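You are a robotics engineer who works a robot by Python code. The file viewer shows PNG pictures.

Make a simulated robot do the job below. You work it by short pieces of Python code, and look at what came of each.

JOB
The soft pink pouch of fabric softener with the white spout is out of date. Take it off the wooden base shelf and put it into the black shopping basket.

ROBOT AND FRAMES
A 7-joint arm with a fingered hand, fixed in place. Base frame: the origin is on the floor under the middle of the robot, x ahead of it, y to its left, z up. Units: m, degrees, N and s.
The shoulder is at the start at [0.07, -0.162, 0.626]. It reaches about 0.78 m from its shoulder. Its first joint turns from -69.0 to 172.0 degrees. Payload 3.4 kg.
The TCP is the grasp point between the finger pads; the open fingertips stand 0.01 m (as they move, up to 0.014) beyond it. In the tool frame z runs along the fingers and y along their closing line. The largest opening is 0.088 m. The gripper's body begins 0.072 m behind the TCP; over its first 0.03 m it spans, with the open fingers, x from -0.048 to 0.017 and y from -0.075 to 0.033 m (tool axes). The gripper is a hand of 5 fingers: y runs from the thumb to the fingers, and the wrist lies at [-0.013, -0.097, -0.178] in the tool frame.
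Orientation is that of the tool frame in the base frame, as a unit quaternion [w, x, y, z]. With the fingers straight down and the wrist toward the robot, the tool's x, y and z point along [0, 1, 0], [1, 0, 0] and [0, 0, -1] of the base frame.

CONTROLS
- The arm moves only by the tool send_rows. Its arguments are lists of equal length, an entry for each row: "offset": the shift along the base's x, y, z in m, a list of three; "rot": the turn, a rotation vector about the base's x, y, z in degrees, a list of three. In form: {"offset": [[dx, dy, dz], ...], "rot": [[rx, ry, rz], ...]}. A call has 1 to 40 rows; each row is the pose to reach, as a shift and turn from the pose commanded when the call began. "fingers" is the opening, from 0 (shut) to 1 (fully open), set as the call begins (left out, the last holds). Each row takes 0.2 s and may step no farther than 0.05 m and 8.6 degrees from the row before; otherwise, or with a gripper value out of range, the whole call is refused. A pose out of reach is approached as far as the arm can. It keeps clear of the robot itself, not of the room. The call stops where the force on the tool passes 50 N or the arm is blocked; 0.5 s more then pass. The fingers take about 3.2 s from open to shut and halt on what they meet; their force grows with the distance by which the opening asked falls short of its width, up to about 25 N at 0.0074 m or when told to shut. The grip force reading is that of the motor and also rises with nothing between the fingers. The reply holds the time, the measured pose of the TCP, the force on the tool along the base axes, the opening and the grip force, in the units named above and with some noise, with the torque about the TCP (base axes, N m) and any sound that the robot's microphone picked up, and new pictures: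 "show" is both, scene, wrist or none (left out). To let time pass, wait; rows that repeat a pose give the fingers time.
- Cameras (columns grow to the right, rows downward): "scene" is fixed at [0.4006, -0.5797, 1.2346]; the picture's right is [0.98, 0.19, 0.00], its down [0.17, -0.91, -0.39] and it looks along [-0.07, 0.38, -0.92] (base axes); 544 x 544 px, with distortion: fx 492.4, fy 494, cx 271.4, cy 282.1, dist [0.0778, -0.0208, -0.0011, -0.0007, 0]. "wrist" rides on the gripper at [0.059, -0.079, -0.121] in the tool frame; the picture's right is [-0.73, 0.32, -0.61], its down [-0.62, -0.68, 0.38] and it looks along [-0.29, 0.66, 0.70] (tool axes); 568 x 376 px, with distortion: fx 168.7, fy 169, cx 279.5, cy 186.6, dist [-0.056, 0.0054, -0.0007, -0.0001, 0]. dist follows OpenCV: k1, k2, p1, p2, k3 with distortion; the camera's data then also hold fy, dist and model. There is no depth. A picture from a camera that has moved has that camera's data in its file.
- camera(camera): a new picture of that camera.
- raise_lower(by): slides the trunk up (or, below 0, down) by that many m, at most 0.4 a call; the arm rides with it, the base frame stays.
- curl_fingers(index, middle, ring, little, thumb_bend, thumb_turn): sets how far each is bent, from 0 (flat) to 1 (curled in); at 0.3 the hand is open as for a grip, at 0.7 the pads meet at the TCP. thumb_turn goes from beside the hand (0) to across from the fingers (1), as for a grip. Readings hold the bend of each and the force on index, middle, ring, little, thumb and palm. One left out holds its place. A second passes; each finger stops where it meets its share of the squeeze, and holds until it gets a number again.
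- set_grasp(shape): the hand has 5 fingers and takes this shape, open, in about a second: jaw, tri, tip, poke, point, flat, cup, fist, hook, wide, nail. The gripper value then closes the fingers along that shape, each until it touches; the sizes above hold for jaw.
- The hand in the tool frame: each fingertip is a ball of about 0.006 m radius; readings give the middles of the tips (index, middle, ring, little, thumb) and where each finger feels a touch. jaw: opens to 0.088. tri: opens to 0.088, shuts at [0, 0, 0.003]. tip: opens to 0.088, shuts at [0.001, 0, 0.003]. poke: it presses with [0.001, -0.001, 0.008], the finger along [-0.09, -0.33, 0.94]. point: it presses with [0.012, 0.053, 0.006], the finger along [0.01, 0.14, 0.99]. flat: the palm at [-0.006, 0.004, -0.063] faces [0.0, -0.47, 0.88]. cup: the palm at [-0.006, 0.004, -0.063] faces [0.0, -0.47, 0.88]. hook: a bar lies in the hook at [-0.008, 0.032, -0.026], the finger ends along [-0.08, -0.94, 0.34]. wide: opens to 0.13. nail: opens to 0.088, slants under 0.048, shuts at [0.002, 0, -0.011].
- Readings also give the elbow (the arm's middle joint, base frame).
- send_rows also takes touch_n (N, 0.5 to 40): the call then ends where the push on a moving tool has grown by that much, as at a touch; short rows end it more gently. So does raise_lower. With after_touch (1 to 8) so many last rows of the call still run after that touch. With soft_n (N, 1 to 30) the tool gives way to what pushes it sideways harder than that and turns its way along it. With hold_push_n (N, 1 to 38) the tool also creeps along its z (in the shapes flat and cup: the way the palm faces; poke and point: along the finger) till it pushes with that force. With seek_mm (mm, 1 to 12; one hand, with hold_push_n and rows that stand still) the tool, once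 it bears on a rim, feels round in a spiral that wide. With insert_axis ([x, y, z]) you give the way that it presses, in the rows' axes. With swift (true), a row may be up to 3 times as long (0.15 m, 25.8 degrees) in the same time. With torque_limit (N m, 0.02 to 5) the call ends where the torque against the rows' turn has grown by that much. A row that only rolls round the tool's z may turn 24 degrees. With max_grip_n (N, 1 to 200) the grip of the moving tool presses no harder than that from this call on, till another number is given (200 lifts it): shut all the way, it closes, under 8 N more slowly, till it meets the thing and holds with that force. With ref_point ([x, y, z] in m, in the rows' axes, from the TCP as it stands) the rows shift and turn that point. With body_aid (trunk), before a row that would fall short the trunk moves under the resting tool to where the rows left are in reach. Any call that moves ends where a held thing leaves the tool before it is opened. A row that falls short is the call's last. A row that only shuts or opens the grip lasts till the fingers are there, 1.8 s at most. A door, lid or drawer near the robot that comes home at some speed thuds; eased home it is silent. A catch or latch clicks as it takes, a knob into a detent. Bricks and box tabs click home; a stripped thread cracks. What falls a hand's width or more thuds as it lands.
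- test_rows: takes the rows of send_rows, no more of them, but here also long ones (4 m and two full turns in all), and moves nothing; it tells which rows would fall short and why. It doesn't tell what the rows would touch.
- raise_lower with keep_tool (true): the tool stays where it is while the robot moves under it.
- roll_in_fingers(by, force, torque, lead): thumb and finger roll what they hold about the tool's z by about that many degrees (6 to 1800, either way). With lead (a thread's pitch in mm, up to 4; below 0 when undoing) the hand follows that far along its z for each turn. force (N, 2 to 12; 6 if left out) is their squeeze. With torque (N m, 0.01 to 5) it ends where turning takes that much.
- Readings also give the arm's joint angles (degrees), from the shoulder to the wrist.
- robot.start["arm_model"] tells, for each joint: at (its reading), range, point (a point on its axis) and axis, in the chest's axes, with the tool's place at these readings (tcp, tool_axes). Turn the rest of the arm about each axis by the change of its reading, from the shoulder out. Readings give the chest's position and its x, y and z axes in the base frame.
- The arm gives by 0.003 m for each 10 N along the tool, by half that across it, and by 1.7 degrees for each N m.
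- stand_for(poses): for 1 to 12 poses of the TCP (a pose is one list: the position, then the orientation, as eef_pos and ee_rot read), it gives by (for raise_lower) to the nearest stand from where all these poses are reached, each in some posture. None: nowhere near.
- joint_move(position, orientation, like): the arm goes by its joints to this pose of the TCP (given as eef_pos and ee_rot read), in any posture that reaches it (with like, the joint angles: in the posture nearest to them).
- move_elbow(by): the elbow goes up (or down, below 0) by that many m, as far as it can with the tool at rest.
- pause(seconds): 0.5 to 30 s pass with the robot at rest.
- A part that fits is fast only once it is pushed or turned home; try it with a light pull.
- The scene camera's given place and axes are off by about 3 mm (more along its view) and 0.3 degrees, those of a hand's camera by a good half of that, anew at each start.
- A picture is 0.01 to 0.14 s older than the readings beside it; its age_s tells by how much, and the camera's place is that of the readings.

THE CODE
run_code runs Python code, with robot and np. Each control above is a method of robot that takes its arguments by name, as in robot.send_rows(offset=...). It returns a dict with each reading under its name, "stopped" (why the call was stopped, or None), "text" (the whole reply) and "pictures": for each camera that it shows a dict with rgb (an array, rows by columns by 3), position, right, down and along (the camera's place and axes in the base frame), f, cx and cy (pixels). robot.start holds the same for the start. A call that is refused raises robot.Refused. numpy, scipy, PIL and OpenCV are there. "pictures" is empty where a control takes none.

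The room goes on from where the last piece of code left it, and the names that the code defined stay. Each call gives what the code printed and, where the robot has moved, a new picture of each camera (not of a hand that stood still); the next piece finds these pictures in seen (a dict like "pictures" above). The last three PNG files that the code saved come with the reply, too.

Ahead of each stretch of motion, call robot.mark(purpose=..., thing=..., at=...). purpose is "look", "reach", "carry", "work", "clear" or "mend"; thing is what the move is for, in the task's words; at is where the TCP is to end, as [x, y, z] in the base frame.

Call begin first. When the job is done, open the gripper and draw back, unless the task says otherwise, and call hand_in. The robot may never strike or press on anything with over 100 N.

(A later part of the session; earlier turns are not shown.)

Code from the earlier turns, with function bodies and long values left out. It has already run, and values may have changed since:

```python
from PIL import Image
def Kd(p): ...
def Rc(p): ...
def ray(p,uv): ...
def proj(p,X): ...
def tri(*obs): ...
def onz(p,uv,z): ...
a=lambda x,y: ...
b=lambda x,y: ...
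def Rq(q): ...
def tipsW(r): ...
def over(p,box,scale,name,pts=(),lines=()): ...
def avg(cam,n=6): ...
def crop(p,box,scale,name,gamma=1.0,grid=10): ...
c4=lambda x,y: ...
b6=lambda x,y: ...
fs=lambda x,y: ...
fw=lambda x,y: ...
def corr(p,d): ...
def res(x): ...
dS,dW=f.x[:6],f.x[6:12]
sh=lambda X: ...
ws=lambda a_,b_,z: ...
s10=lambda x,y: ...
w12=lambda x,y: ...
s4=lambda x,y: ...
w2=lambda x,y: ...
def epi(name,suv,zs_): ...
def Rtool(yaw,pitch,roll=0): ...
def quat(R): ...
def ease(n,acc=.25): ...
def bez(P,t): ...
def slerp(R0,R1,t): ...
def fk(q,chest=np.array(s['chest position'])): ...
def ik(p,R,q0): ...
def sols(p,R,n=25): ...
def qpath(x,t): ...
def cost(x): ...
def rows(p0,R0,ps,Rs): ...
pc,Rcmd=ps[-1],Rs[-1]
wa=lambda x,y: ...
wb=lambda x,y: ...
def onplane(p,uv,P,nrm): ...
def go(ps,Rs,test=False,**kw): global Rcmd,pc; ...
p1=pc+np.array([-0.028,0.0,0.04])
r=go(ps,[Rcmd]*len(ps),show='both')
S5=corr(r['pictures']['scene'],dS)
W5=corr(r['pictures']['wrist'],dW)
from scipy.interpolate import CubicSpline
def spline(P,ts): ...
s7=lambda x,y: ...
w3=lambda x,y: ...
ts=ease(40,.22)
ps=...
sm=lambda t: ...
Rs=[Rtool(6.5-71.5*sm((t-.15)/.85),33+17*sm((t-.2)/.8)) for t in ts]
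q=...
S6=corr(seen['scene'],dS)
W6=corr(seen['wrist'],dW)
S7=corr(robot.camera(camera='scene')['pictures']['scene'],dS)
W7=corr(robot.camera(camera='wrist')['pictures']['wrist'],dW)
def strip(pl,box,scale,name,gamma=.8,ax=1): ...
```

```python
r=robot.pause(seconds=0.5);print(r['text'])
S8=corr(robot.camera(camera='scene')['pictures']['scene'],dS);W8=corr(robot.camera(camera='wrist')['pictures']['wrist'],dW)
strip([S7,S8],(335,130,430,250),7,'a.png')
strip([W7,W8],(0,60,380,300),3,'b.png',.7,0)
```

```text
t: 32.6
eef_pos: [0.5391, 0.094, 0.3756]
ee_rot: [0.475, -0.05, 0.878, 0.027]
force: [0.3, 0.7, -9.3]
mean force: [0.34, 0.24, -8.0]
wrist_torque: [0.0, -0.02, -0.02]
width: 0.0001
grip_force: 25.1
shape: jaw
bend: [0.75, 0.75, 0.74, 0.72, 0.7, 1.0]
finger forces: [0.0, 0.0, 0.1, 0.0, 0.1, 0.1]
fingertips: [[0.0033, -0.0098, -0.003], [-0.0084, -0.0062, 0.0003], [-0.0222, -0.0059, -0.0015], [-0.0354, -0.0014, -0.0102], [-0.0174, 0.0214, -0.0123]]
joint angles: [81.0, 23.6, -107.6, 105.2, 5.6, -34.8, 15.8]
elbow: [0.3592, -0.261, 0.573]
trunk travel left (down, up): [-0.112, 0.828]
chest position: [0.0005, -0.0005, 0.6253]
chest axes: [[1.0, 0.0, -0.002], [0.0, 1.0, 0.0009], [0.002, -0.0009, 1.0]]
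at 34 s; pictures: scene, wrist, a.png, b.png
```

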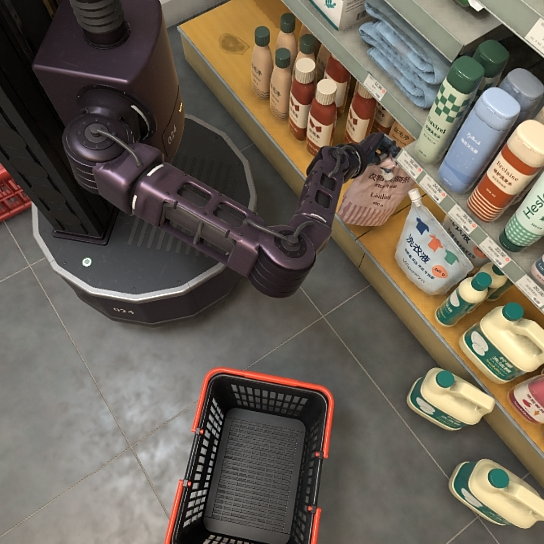

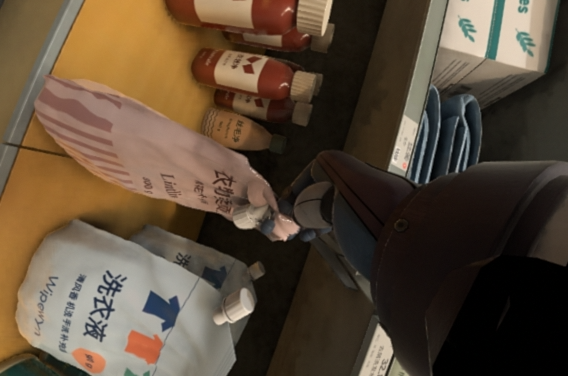

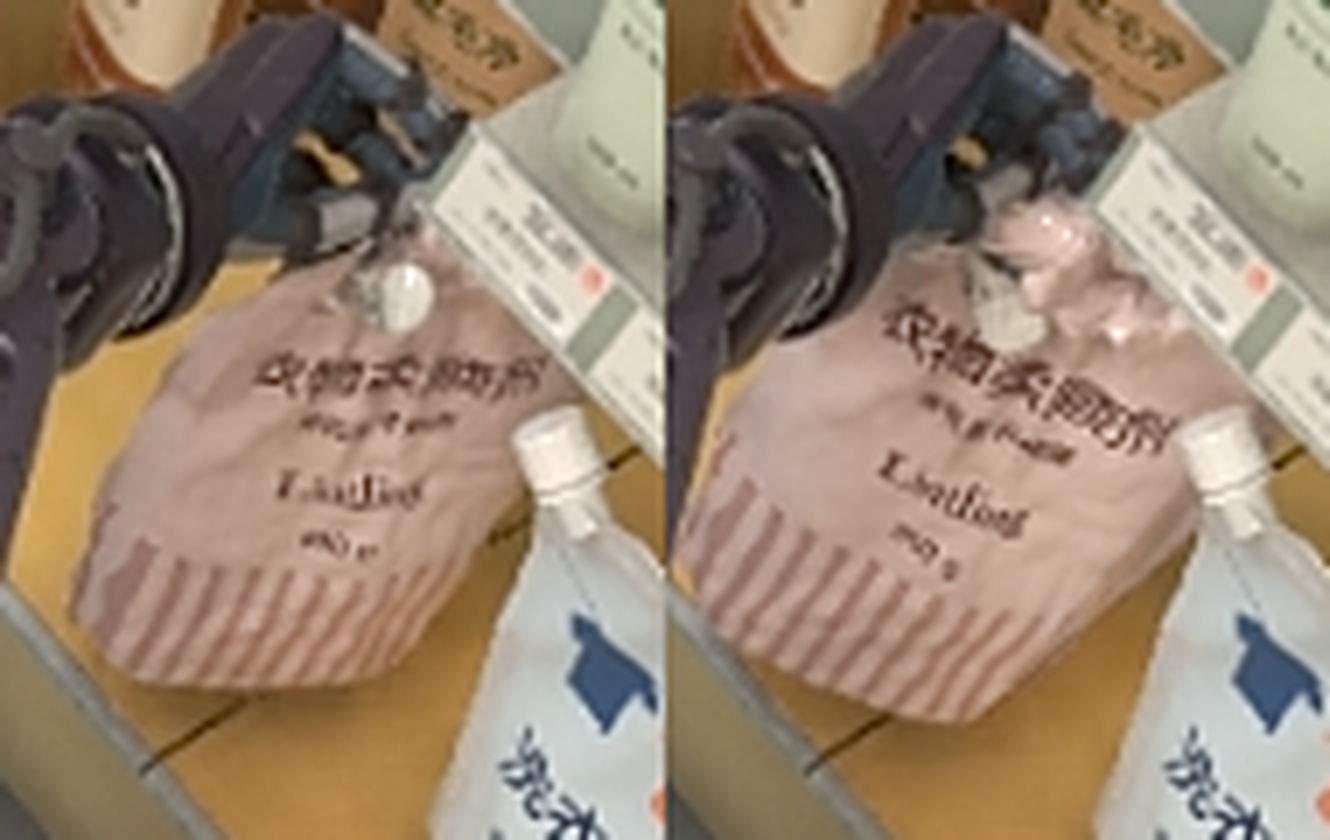

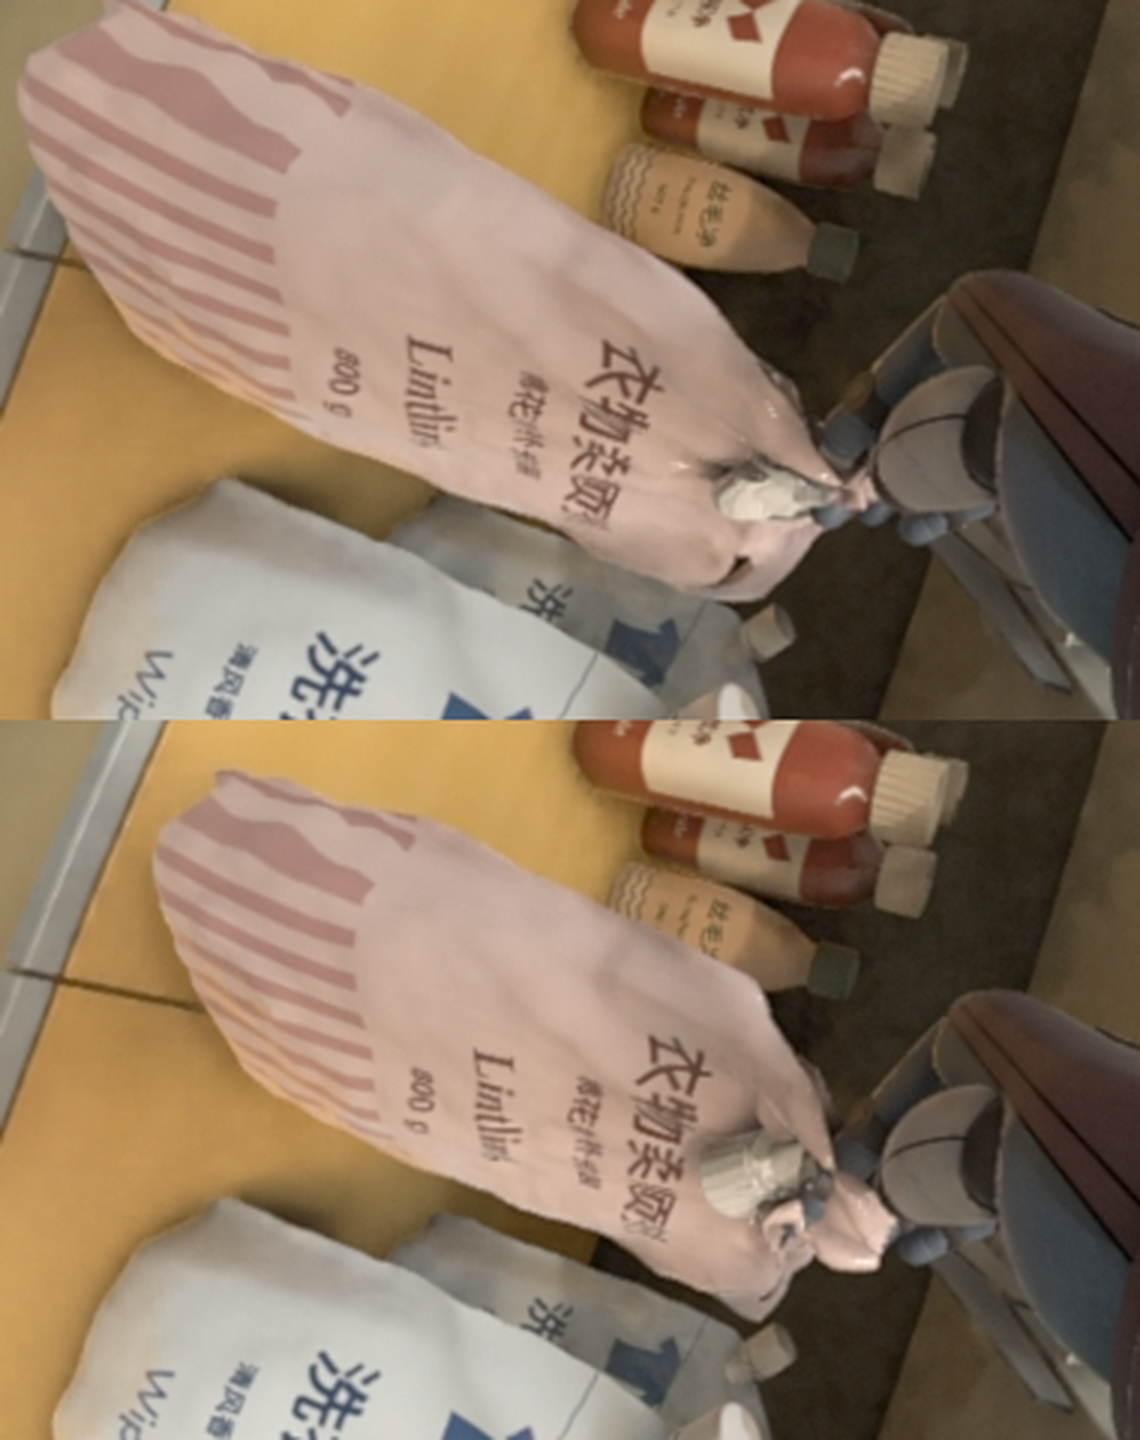

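```python
s7b=lambda x,y:(335+x/7-.5,130+y/7-.5)
tcp=np.array(r['eef_pos'])
X7,e7=tri((S7,s7b(145,542)),(W7,w3(297,160)));X8,e8=tri((S8,s7b(80,482)),(W8,w3(372,170)));L8,eL=tri((S8,s7b(222,465)),(W8,w3(492,333)))
d7,d8,dL=[np.linalg.norm(X-tcp) for X in (X7,X8,L8)]
print(X7,e7,d7,X8,e8,d8,'(was .135/.139)',L8,eL,dL,'(was .096)')
ts=ease(34,.22)
ps=spline([pc,[0.482,0.072,0.386],[0.44,0.0,0.405],[0.45,-0.12,0.465],[0.465,-0.25,0.51],[0.43,-0.41,0.515],[0.37,-0.53,0.49]],ts)
Rs=[Rtool(6.5-76.5*sm((t-.15)/.85),33+12*sm((t-.2)/.8)) for t in ts]
tt_=robot.test_rows(**rows(pc,Rcmd,ps,Rs))['text'];print(tt_)
if d8<0.15 and dL<0.112 and tt_.startswith('every row'):
    robot.mark(purpose='carry',thing='pink pouch of fabric softener',at=[0.37,-0.53,0.21])
    r=go(ps,Rs,show='both')
    S9=corr(r['pictures']['scene'],dS);W9=corr(r['pictures']['wrist'],dW)
    crop(W9,(0,0,568,376),2,'a.png',0.7);crop(S9,(140,330,380,544),4,'b.png',0.8)
```

```text
[0.4986 0.1145 0.163 ] [0.0026, 0.0026] 0.21739592107365294 [0.4676 0.0748 0.2626] [0.0026, 0.0026] 0.13507162662368402 (was .135/.139) [0.5104 0.0774 0.2803] [0.0021, 0.0021] 0.1008972339598854 (was .096)
every row is in reach
fingertips at the last pose, as now bent (base frame): [[0.352, -0.529, 0.491], [0.369, -0.538, 0.493], [0.368, -0.544, 0.507], [0.374, -0.546, 0.522], [0.391, -0.523, 0.51]]
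t: 45.2
eef_pos: [0.3693, -0.5282, 0.4899]
ee_rot: [0.311, 0.529, 0.759, -0.218]
force: [0.9, 0.3, -7.5]
wrist_torque: [-0.1, 0.0, 0.02]
width: 0.0001
grip_force: 24.9
shape: jaw
bend: [0.77, 0.73, 0.74, 0.72, 0.7, 1.0]
finger forces: [0.0, 0.0, 0.0, 0.0, 0.0, 0.1]
fingertips: [[0.0035, -0.0149, -0.0048], [-0.0086, -0.0038, 0.0021], [-0.0222, -0.005, -0.0021], [-0.0354, -0.0014, -0.0102], [-0.0176, 0.0223, -0.0126]]
joint angles: [113.2, 114.2, -104.4, 120.6, 54.4, -53.6, -21.1]
elbow: [-0.0198, -0.4569, 0.5809]
joints allow a turn about the tool's z of: [70.0, -60.0]
trunk travel left (down, up): [-0.112, 0.828]
chest position: [-0.0007, -0.0034, 0.6273]
chest axes: [[1.0, 0.0, -0.0003], [0.0, 1.0, 0.0035], [0.0003, -0.0035, 1.0]]
at 46 s; pictures: scene, wrist, a.png, b.png
```

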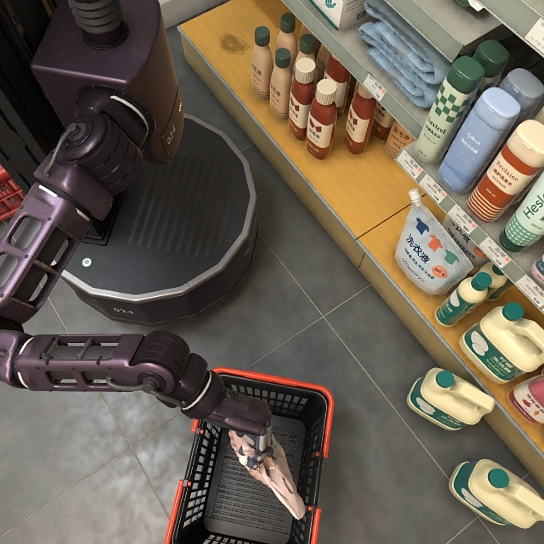

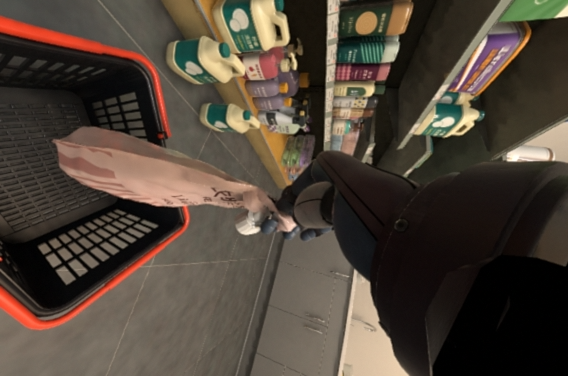

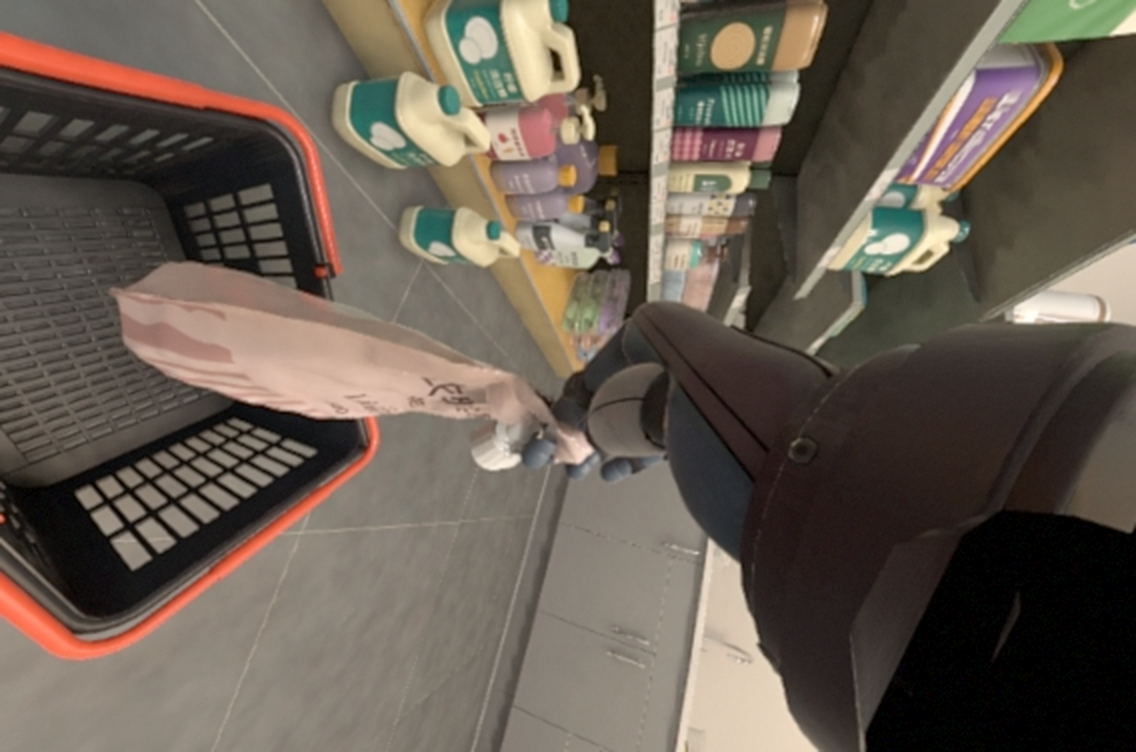

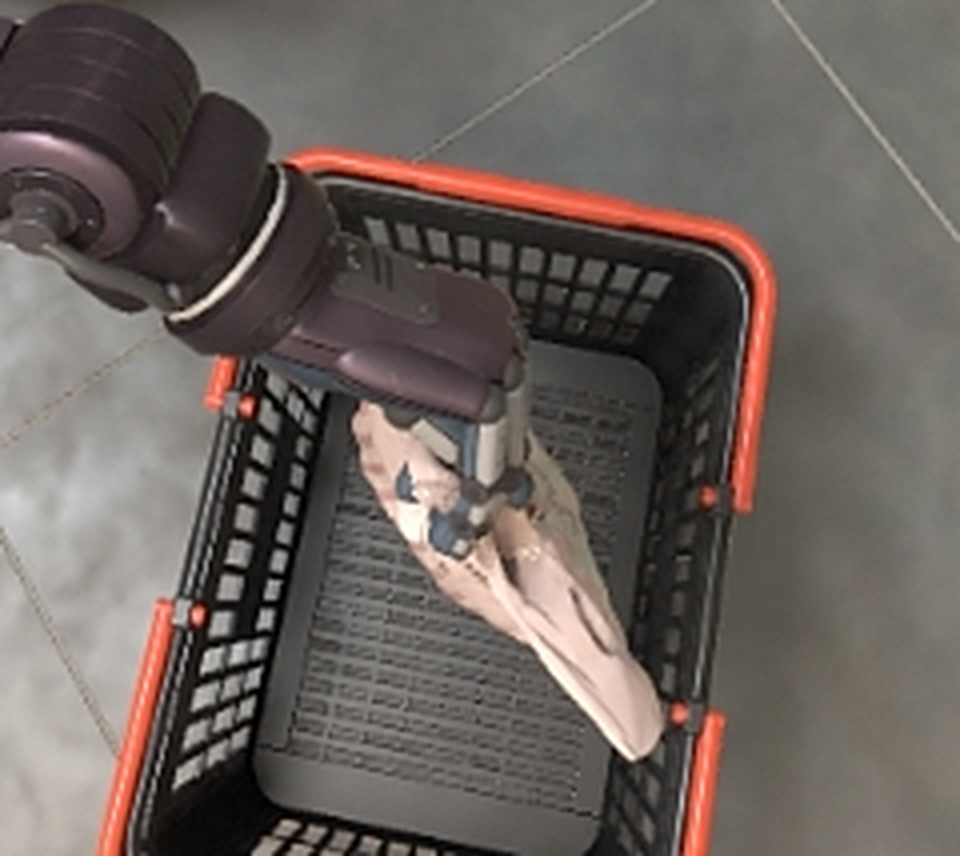

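```python
pe=np.array([0.355,-0.512,0.215])
n_=18;t=(np.arange(n_)+.5)/n_;v=np.minimum(1,np.minimum(t/.2,(1-t)/.55));ts=np.cumsum(v)/v.sum()
ps=[pc+np.array([(pe-pc)[0]*t**6,(pe-pc)[1]*t**6,(pe-pc)[2]*t]) for t in ts];Rs=[Rtool(-70,45+5*t) for t in ts]
tt_=robot.test_rows(**rows(pc,Rcmd,ps,Rs))['text'];print(tt_)
if tt_.startswith('every row'):
    robot.mark(purpose='carry',thing='pink pouch of fabric softener',at=pe.tolist())
    r=go(ps,Rs,show='both')
    S10=corr(r['pictures']['scene'],dS);W10=corr(r['pictures']['wrist'],dW)
    crop(W10,(0,0,568,376),2,'a.png',0.7);crop(S10,(140,330,380,544),4,'b.png',0.8)
```

```text
every row is in reach
fingertips at the last pose, as now bent (base frame): [[0.338, -0.511, 0.217], [0.353, -0.52, 0.218], [0.355, -0.528, 0.23], [0.36, -0.531, 0.245], [0.376, -0.508, 0.236]]
t: 53.4
eef_pos: [0.3533, -0.5103, 0.2167]
ee_rot: [0.28, 0.54, 0.77, -0.193]
force: [-1.2, 0.1, -1.0]
wrist_torque: [-0.02, 0.01, 0.05]
width: 0.0001
grip_force: 24.5
shape: jaw
bend: [0.77, 0.74, 0.74, 0.72, 0.7, 1.0]
finger forces: [0.0, 0.1, 0.0, 0.0, 0.1, 0.1]
fingertips: [[0.0029, -0.0142, -0.004], [-0.0079, -0.0064, 0.0004], [-0.0222, -0.0062, -0.0027], [-0.0354, -0.0014, -0.0102], [-0.0176, 0.0223, -0.0126]]
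joint angles: [81.0, 85.0, -144.2, 98.4, -38.1, -36.5, 91.7]
elbow: [0.1065, -0.4671, 0.5994]
joints allow a turn about the tool's z of: [50.0, -20.0]
trunk travel left (down, up): [-0.112, 0.828]
chest position: [-0.0015, -0.0012, 0.6259]
chest axes: [[1.0, 0.0, 0.0001], [0.0, 1.0, 0.0026], [-0.0001, -0.0026, 1.0]]
at 54 s; pictures: scene, wrist, a.png, b.png
```

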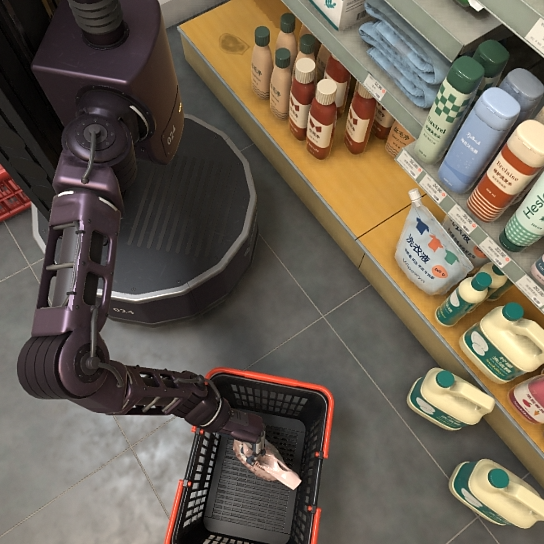

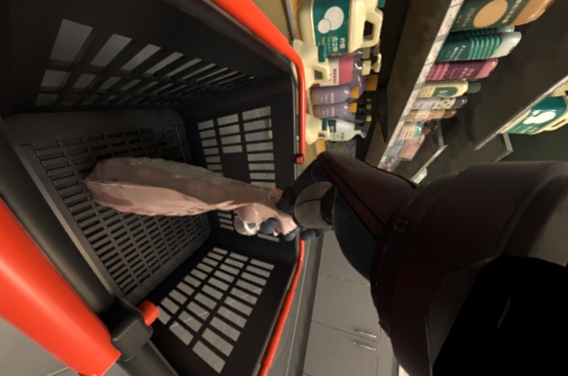

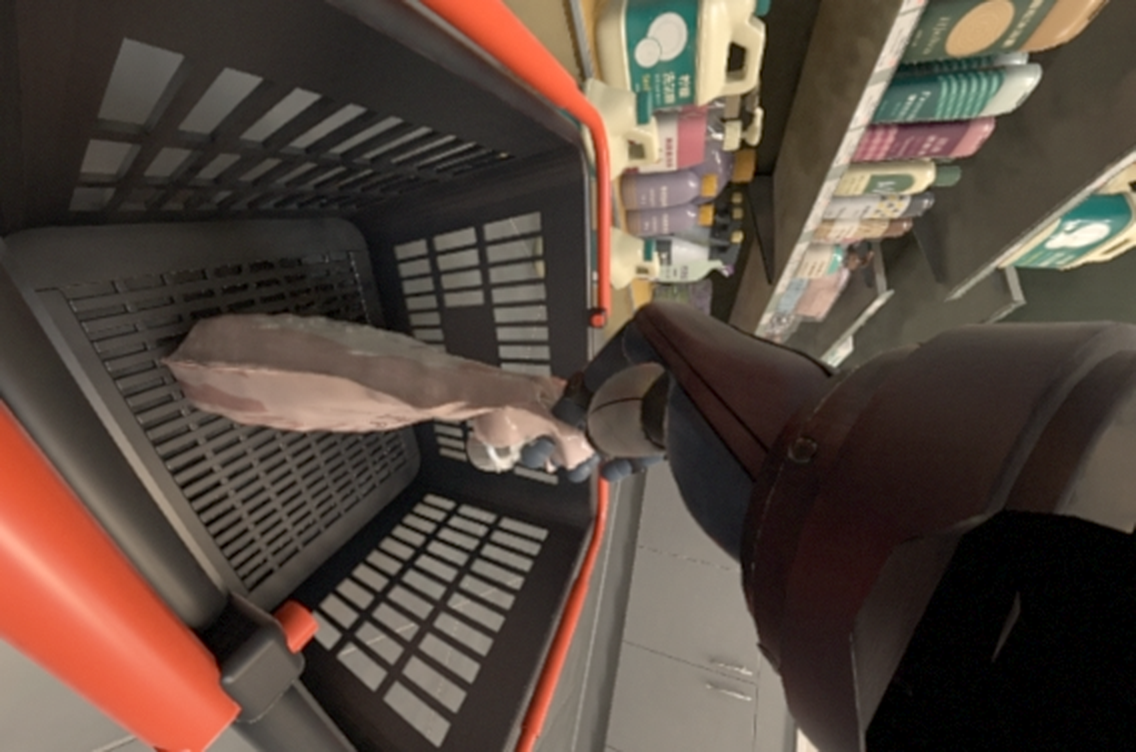

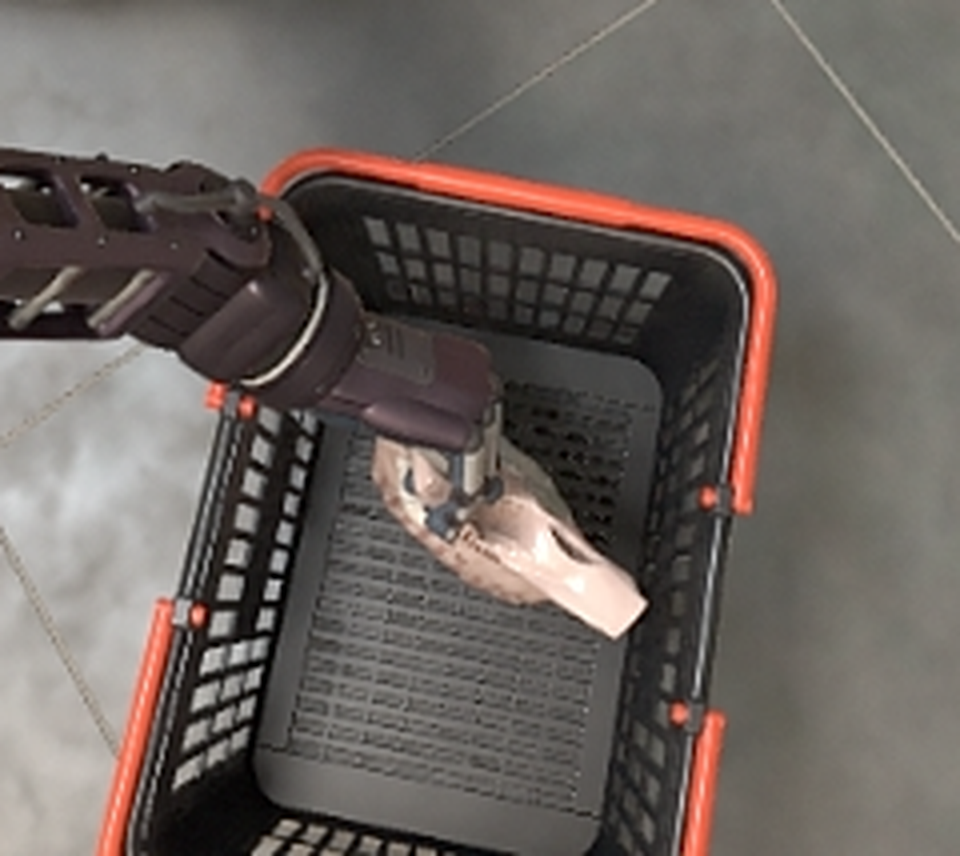

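```python
robot.mark(purpose='clear',thing='pink pouch of fabric softener',at=[0.32,-0.44,0.38])
r=go([pc],[Rcmd],fingers=1.0,show='both')
S11=corr(r['pictures']['scene'],dS);W11=corr(r['pictures']['wrist'],dW)
crop(W11,(60,100,380,300),4,'a.png',0.7);crop(S11,(180,360,340,520),6,'b.png',0.8)
```

```text
t: 55.9
eef_pos: [0.3532, -0.5106, 0.2139]
ee_rot: [0.279, 0.538, 0.771, -0.196]
force: [-1.0, 1.1, -3.3]
mean force: [-1.48, 0.5, -1.79]
wrist_torque: [-0.03, 0.18, 0.02]
width: 0.086
grip_force: 0.2
shape: jaw
bend: [0.24, 0.24, 0.3, 0.3, 0.28, 0.97]
finger forces: [0.0, 0.0, 0.0, 0.1, 0.0, 0.0]
fingertips: [[0.0045, 0.0571, -0.0001], [-0.0106, 0.0599, -0.001], [-0.0227, 0.0509, 0.0001], [-0.0368, 0.0475, -0.0154], [0.0004, -0.0515, 0.0018]]
joint angles: [80.9, 84.8, -144.2, 98.3, -37.8, -36.5, 91.4]
elbow: [0.1104, -0.4698, 0.596]
joints allow a turn about the tool's z of: [50.0, -20.0]
trunk travel left (down, up): [-0.112, 0.828]
chest position: [-0.0013, -0.0014, 0.6259]
chest axes: [[1.0, 0.0, -0.0002], [0.0, 1.0, 0.0029], [0.0002, -0.0029, 1.0]]
at 56 s; pictures: scene, wrist, a.png, b.png
```

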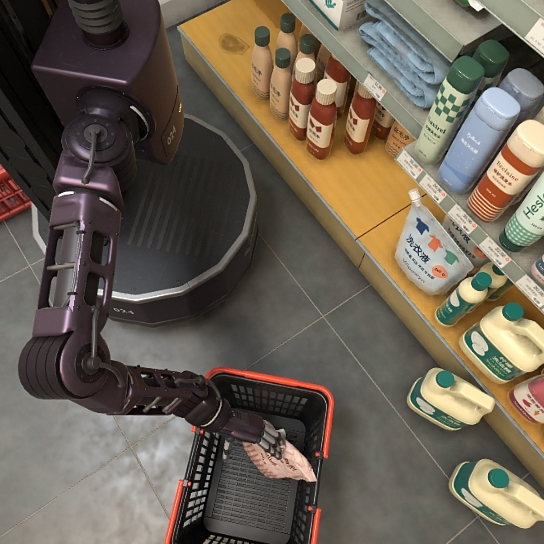

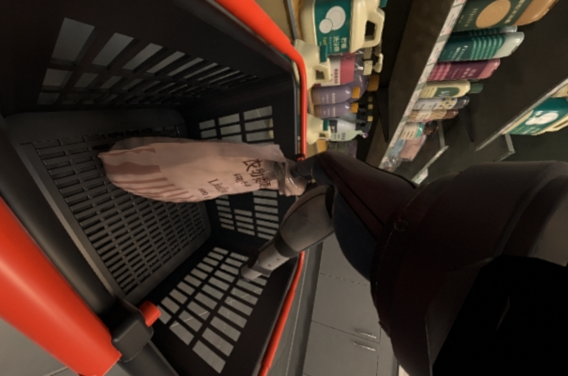

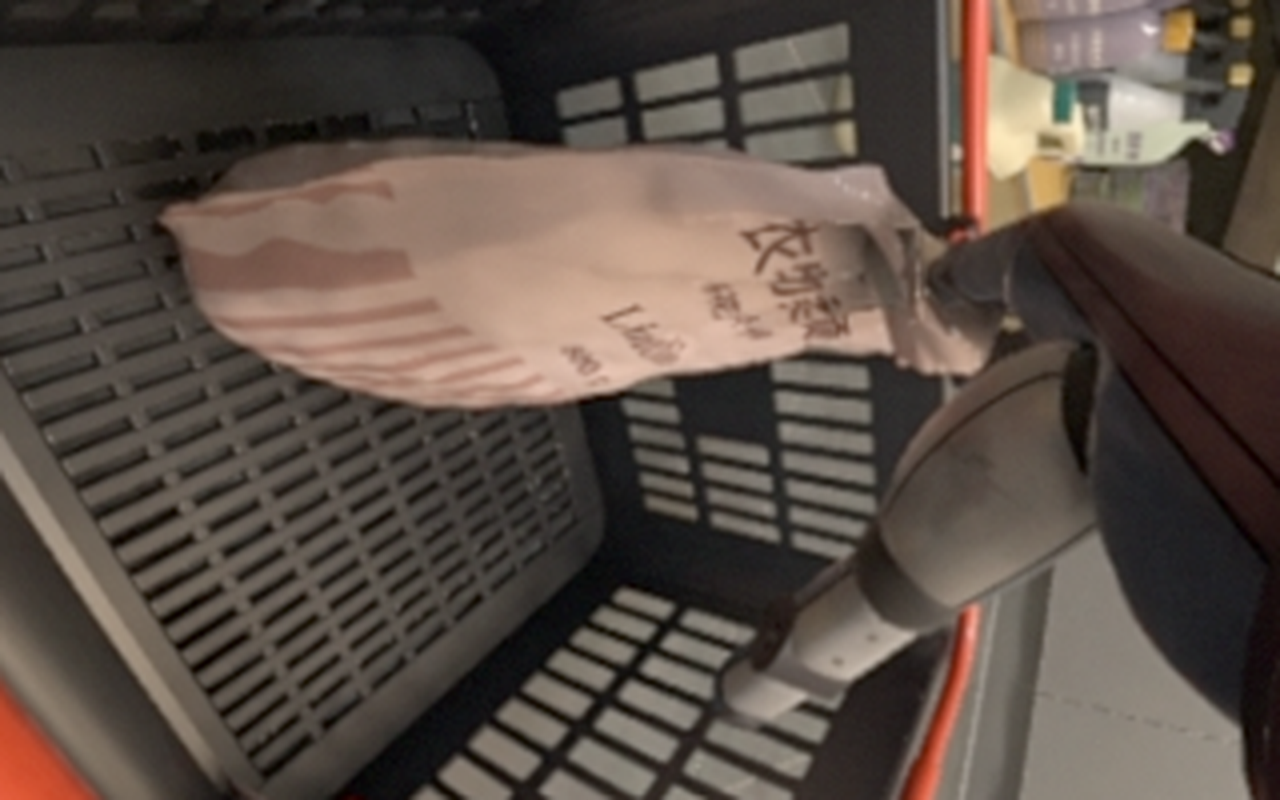

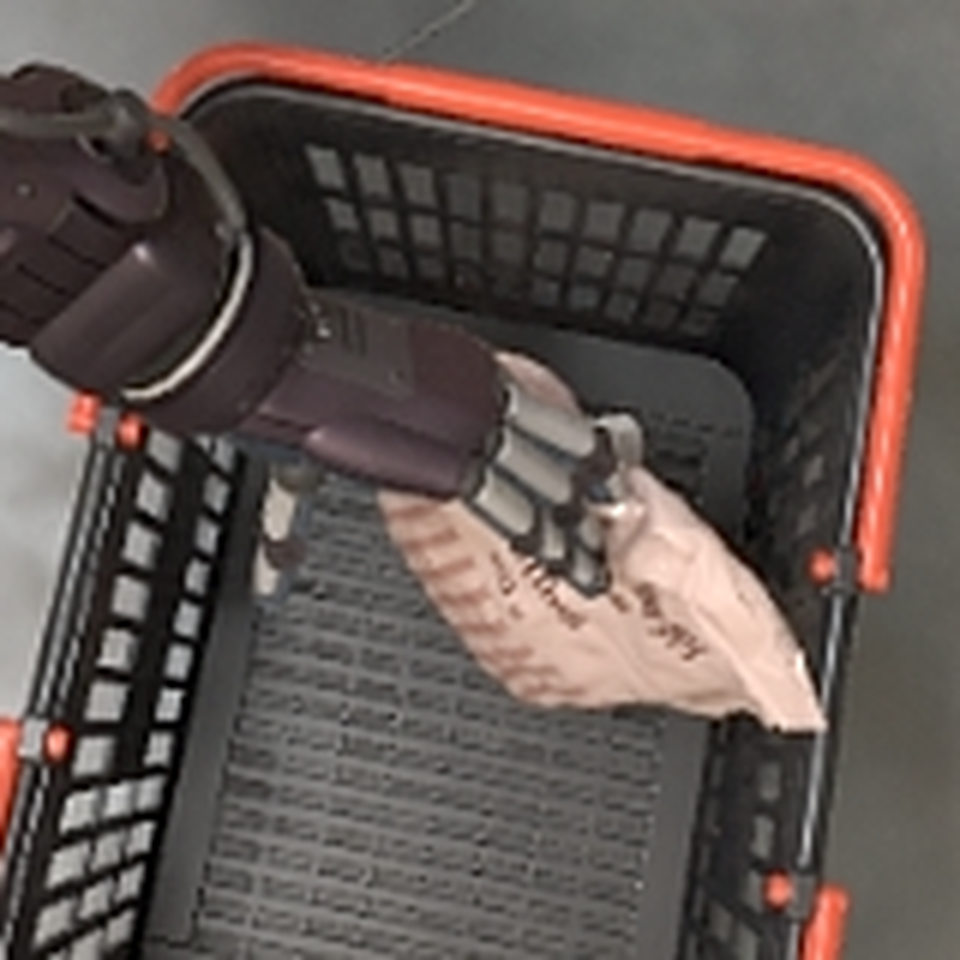

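```python
S12=corr(robot.camera(camera='scene')['pictures']['scene'],dS);W12=corr(robot.camera(camera='wrist')['pictures']['wrist'],dW)
strip([W11,W12],(230,130,340,230),7,'a.png',0.55);strip([S11,S12],(225,405,325,495),7,'b.png',0.8)
```

```text
at 60 s; pictures: a.png, b.png
```

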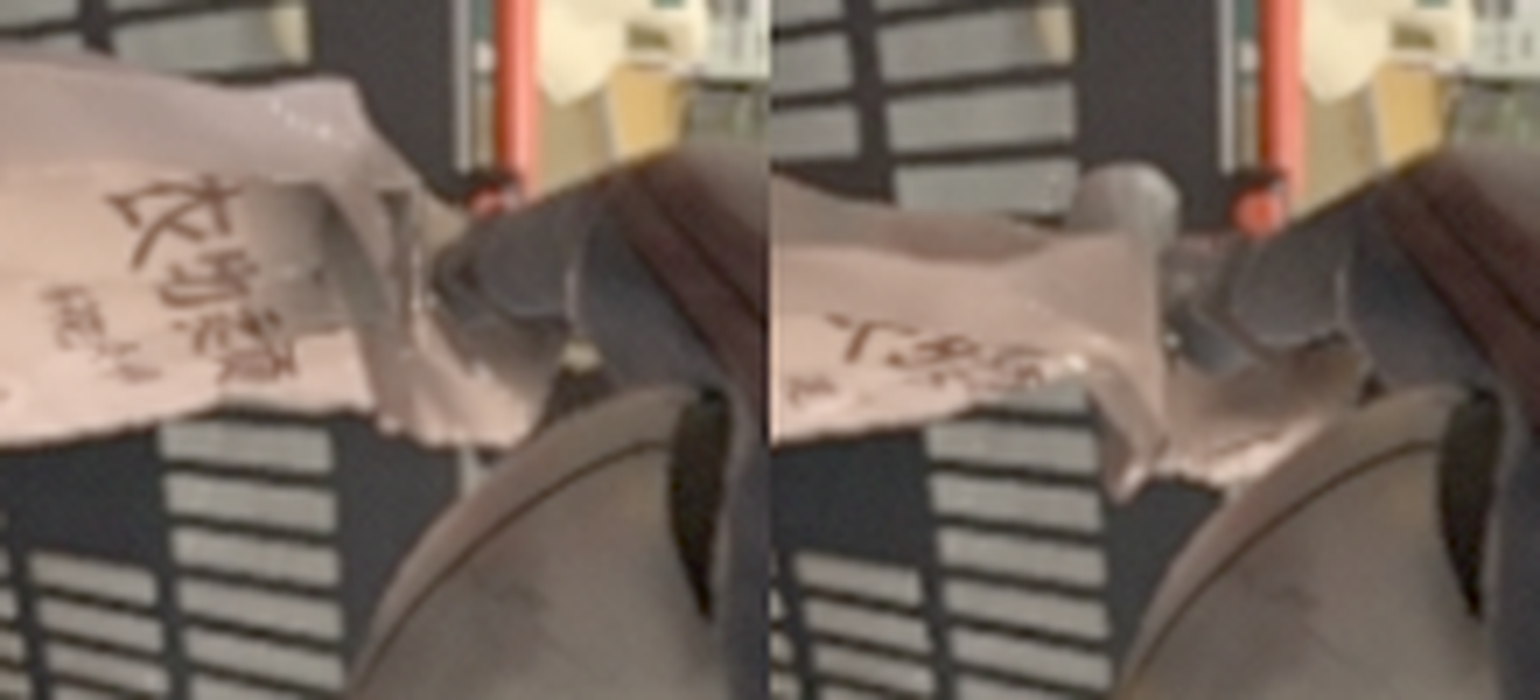

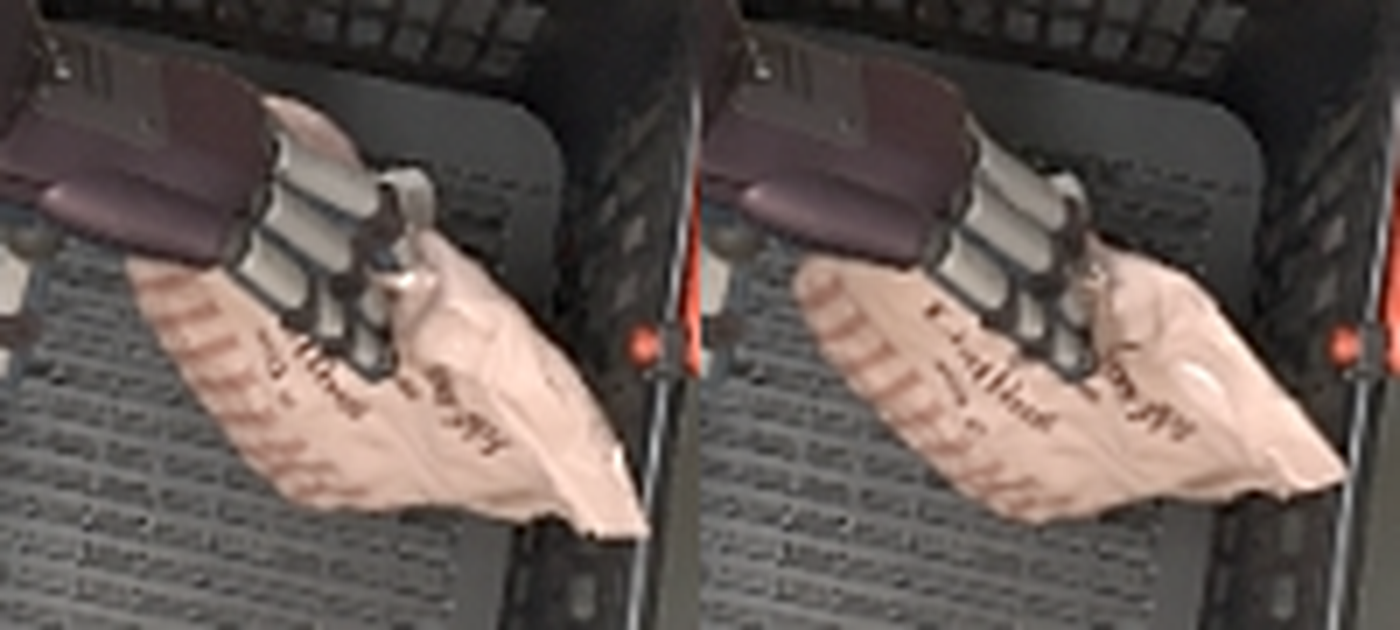

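```python
ts=ease(12,.3)
d=np.array([-0.03,0.0,0.042])
ps=[pc+d*np.array([t**1.5,t,t]) for t in ts];Rs=[Rtool(-70,50+25*t) for t in ts]
tt_=robot.test_rows(**rows(pc,Rcmd,ps,Rs))['text'];print(tt_)
if tt_.startswith('every row'):
    robot.mark(purpose='clear',thing='pink pouch of fabric softener',at=ps[-1].tolist())
    r=go(ps,Rs,show='both')
    S13=corr(r['pictures']['scene'],dS);W13=corr(r['pictures']['wrist'],dW)
    crop(W13,(100,100,380,300),4,'a.png',0.6);crop(S13,(180,360,340,520),6,'b.png',0.8)
```

```text
every row is in reach
fingertips at the last pose, as now bent (base frame): [[0.363, -0.493, 0.252], [0.372, -0.504, 0.256], [0.38, -0.515, 0.263], [0.38, -0.524, 0.282], [0.277, -0.529, 0.256]]
t: 67.2
eef_pos: [0.3221, -0.5121, 0.2517]
ee_rot: [0.106, 0.569, 0.812, -0.081]
force: [0.2, -0.4, -8.1]
wrist_torque: [-0.2, 0.42, -0.02]
width: 0.0856
grip_force: 0.0
shape: jaw
bend: [0.36, 0.31, 0.3, 0.3, 0.3, 0.97]
finger forces: [0.0, 0.0, 0.0, 0.1, 0.0, 0.0]
fingertips: [[0.0052, 0.0419, 0.0041], [-0.0086, 0.0492, 0.0037], [-0.0232, 0.0498, 0.0006], [-0.0368, 0.0475, -0.0154], [0.0003, -0.0504, 0.0005]]
joint angles: [48.6, 97.7, -99.3, 95.4, -8.7, 2.2, 72.3]
elbow: [0.0587, -0.4718, 0.6297]
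joints allow a turn about the tool's z of: [110.0, -210.0]
trunk travel left (down, up): [-0.112, 0.828]
chest position: [0.0018, -0.003, 0.6258]
chest axes: [[1.0, 0.0, -0.0005], [0.0, 1.0, 0.0036], [0.0005, -0.0036, 1.0]]
at 68 s; pictures: scene, wrist, a.png, b.png
```

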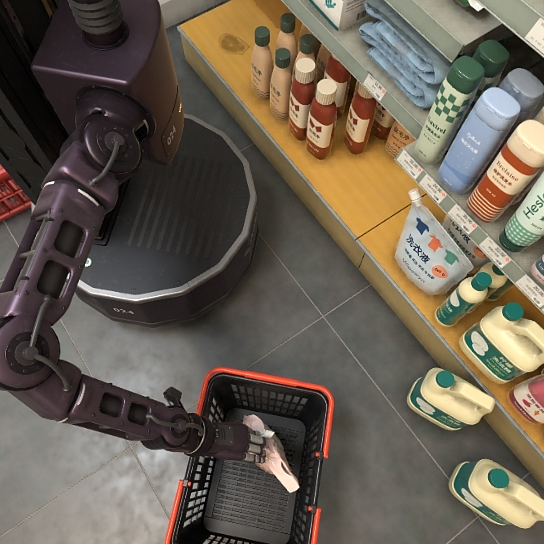

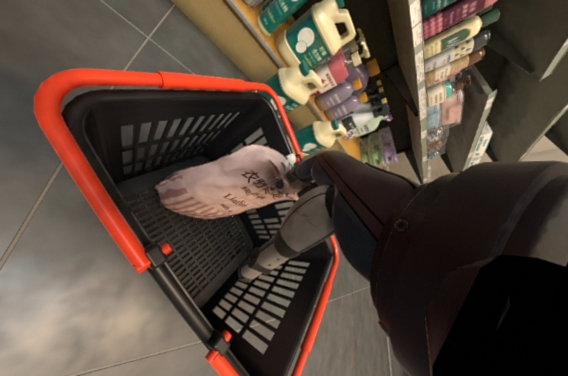

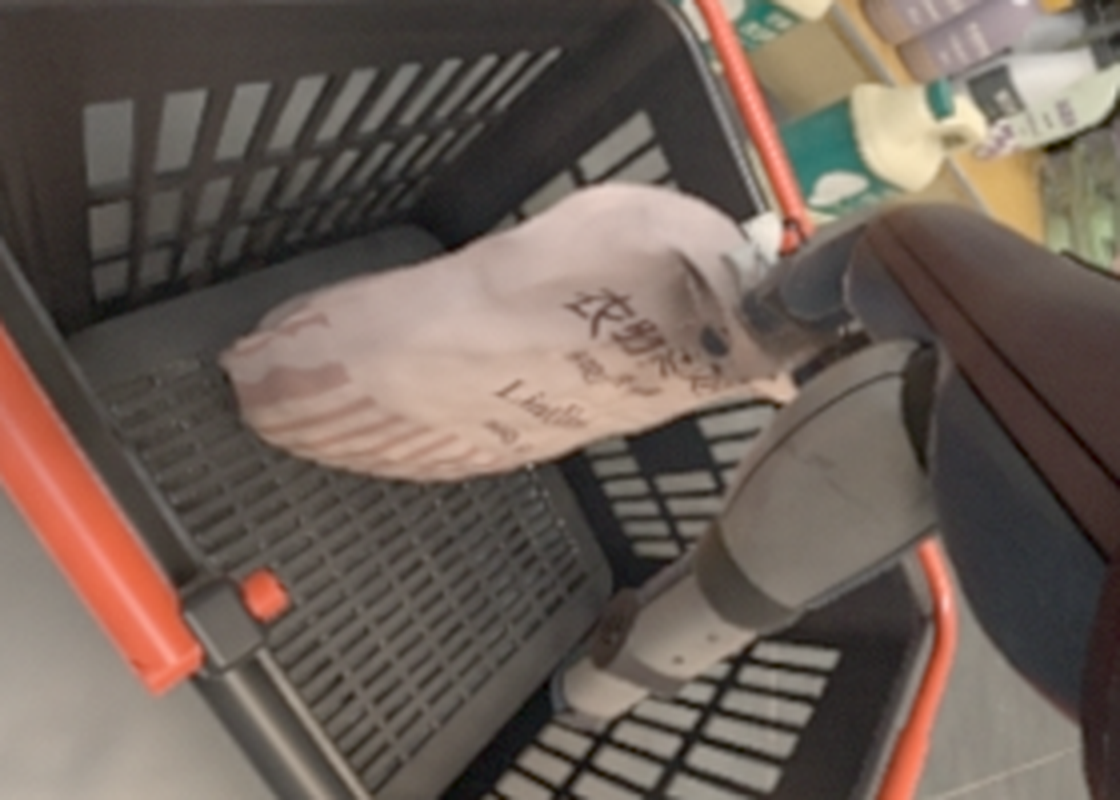

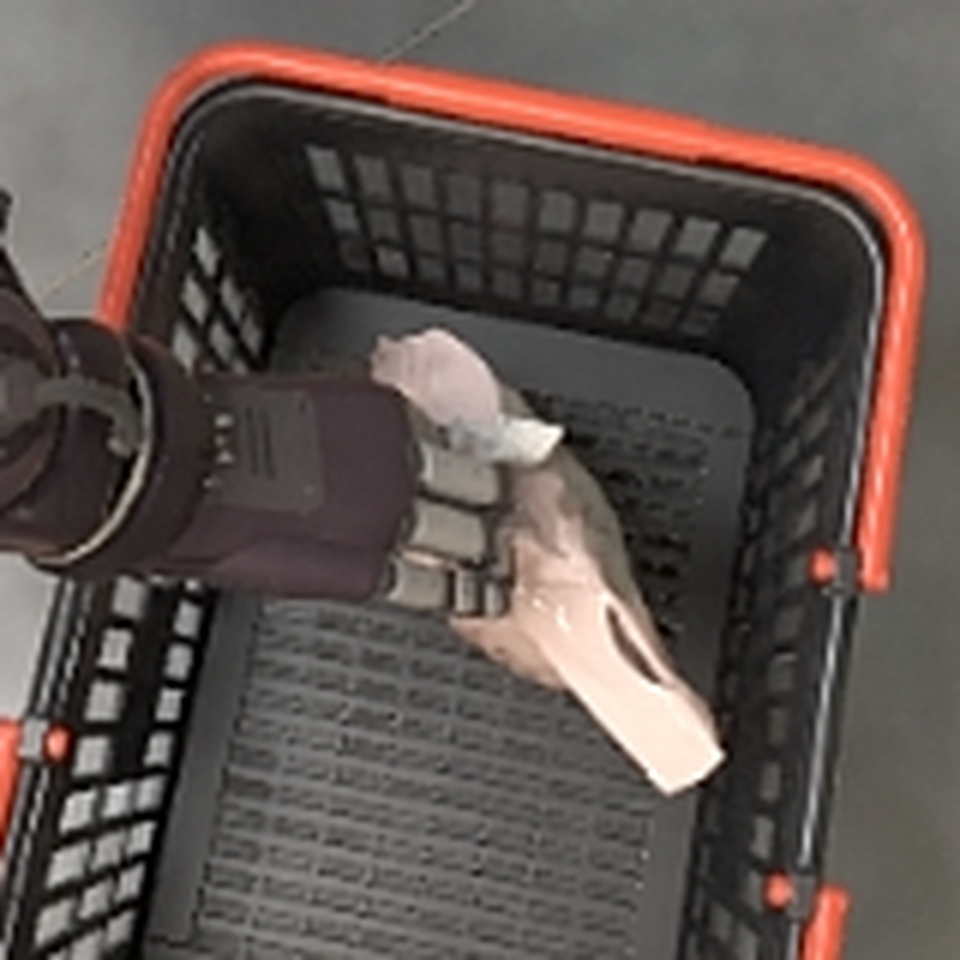

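```python
def look():
    return corr(robot.camera(camera='scene')['pictures']['scene'],dS),corr(robot.camera(camera='wrist')['pictures']['wrist'],dW)
S14,W14=look()
over(dict(W14,rgb=255*(W14['rgb']/255.)**.55),(235,135,335,215),11,'c.png',tipsW(r))
strip([W13,W14],(230,130,340,230),7,'a.png',0.55);strip([S13,S14],(225,405,305,495),9,'b.png',0.8)
```

```text
at 72 s; pictures: c.png, a.png, b.png
```

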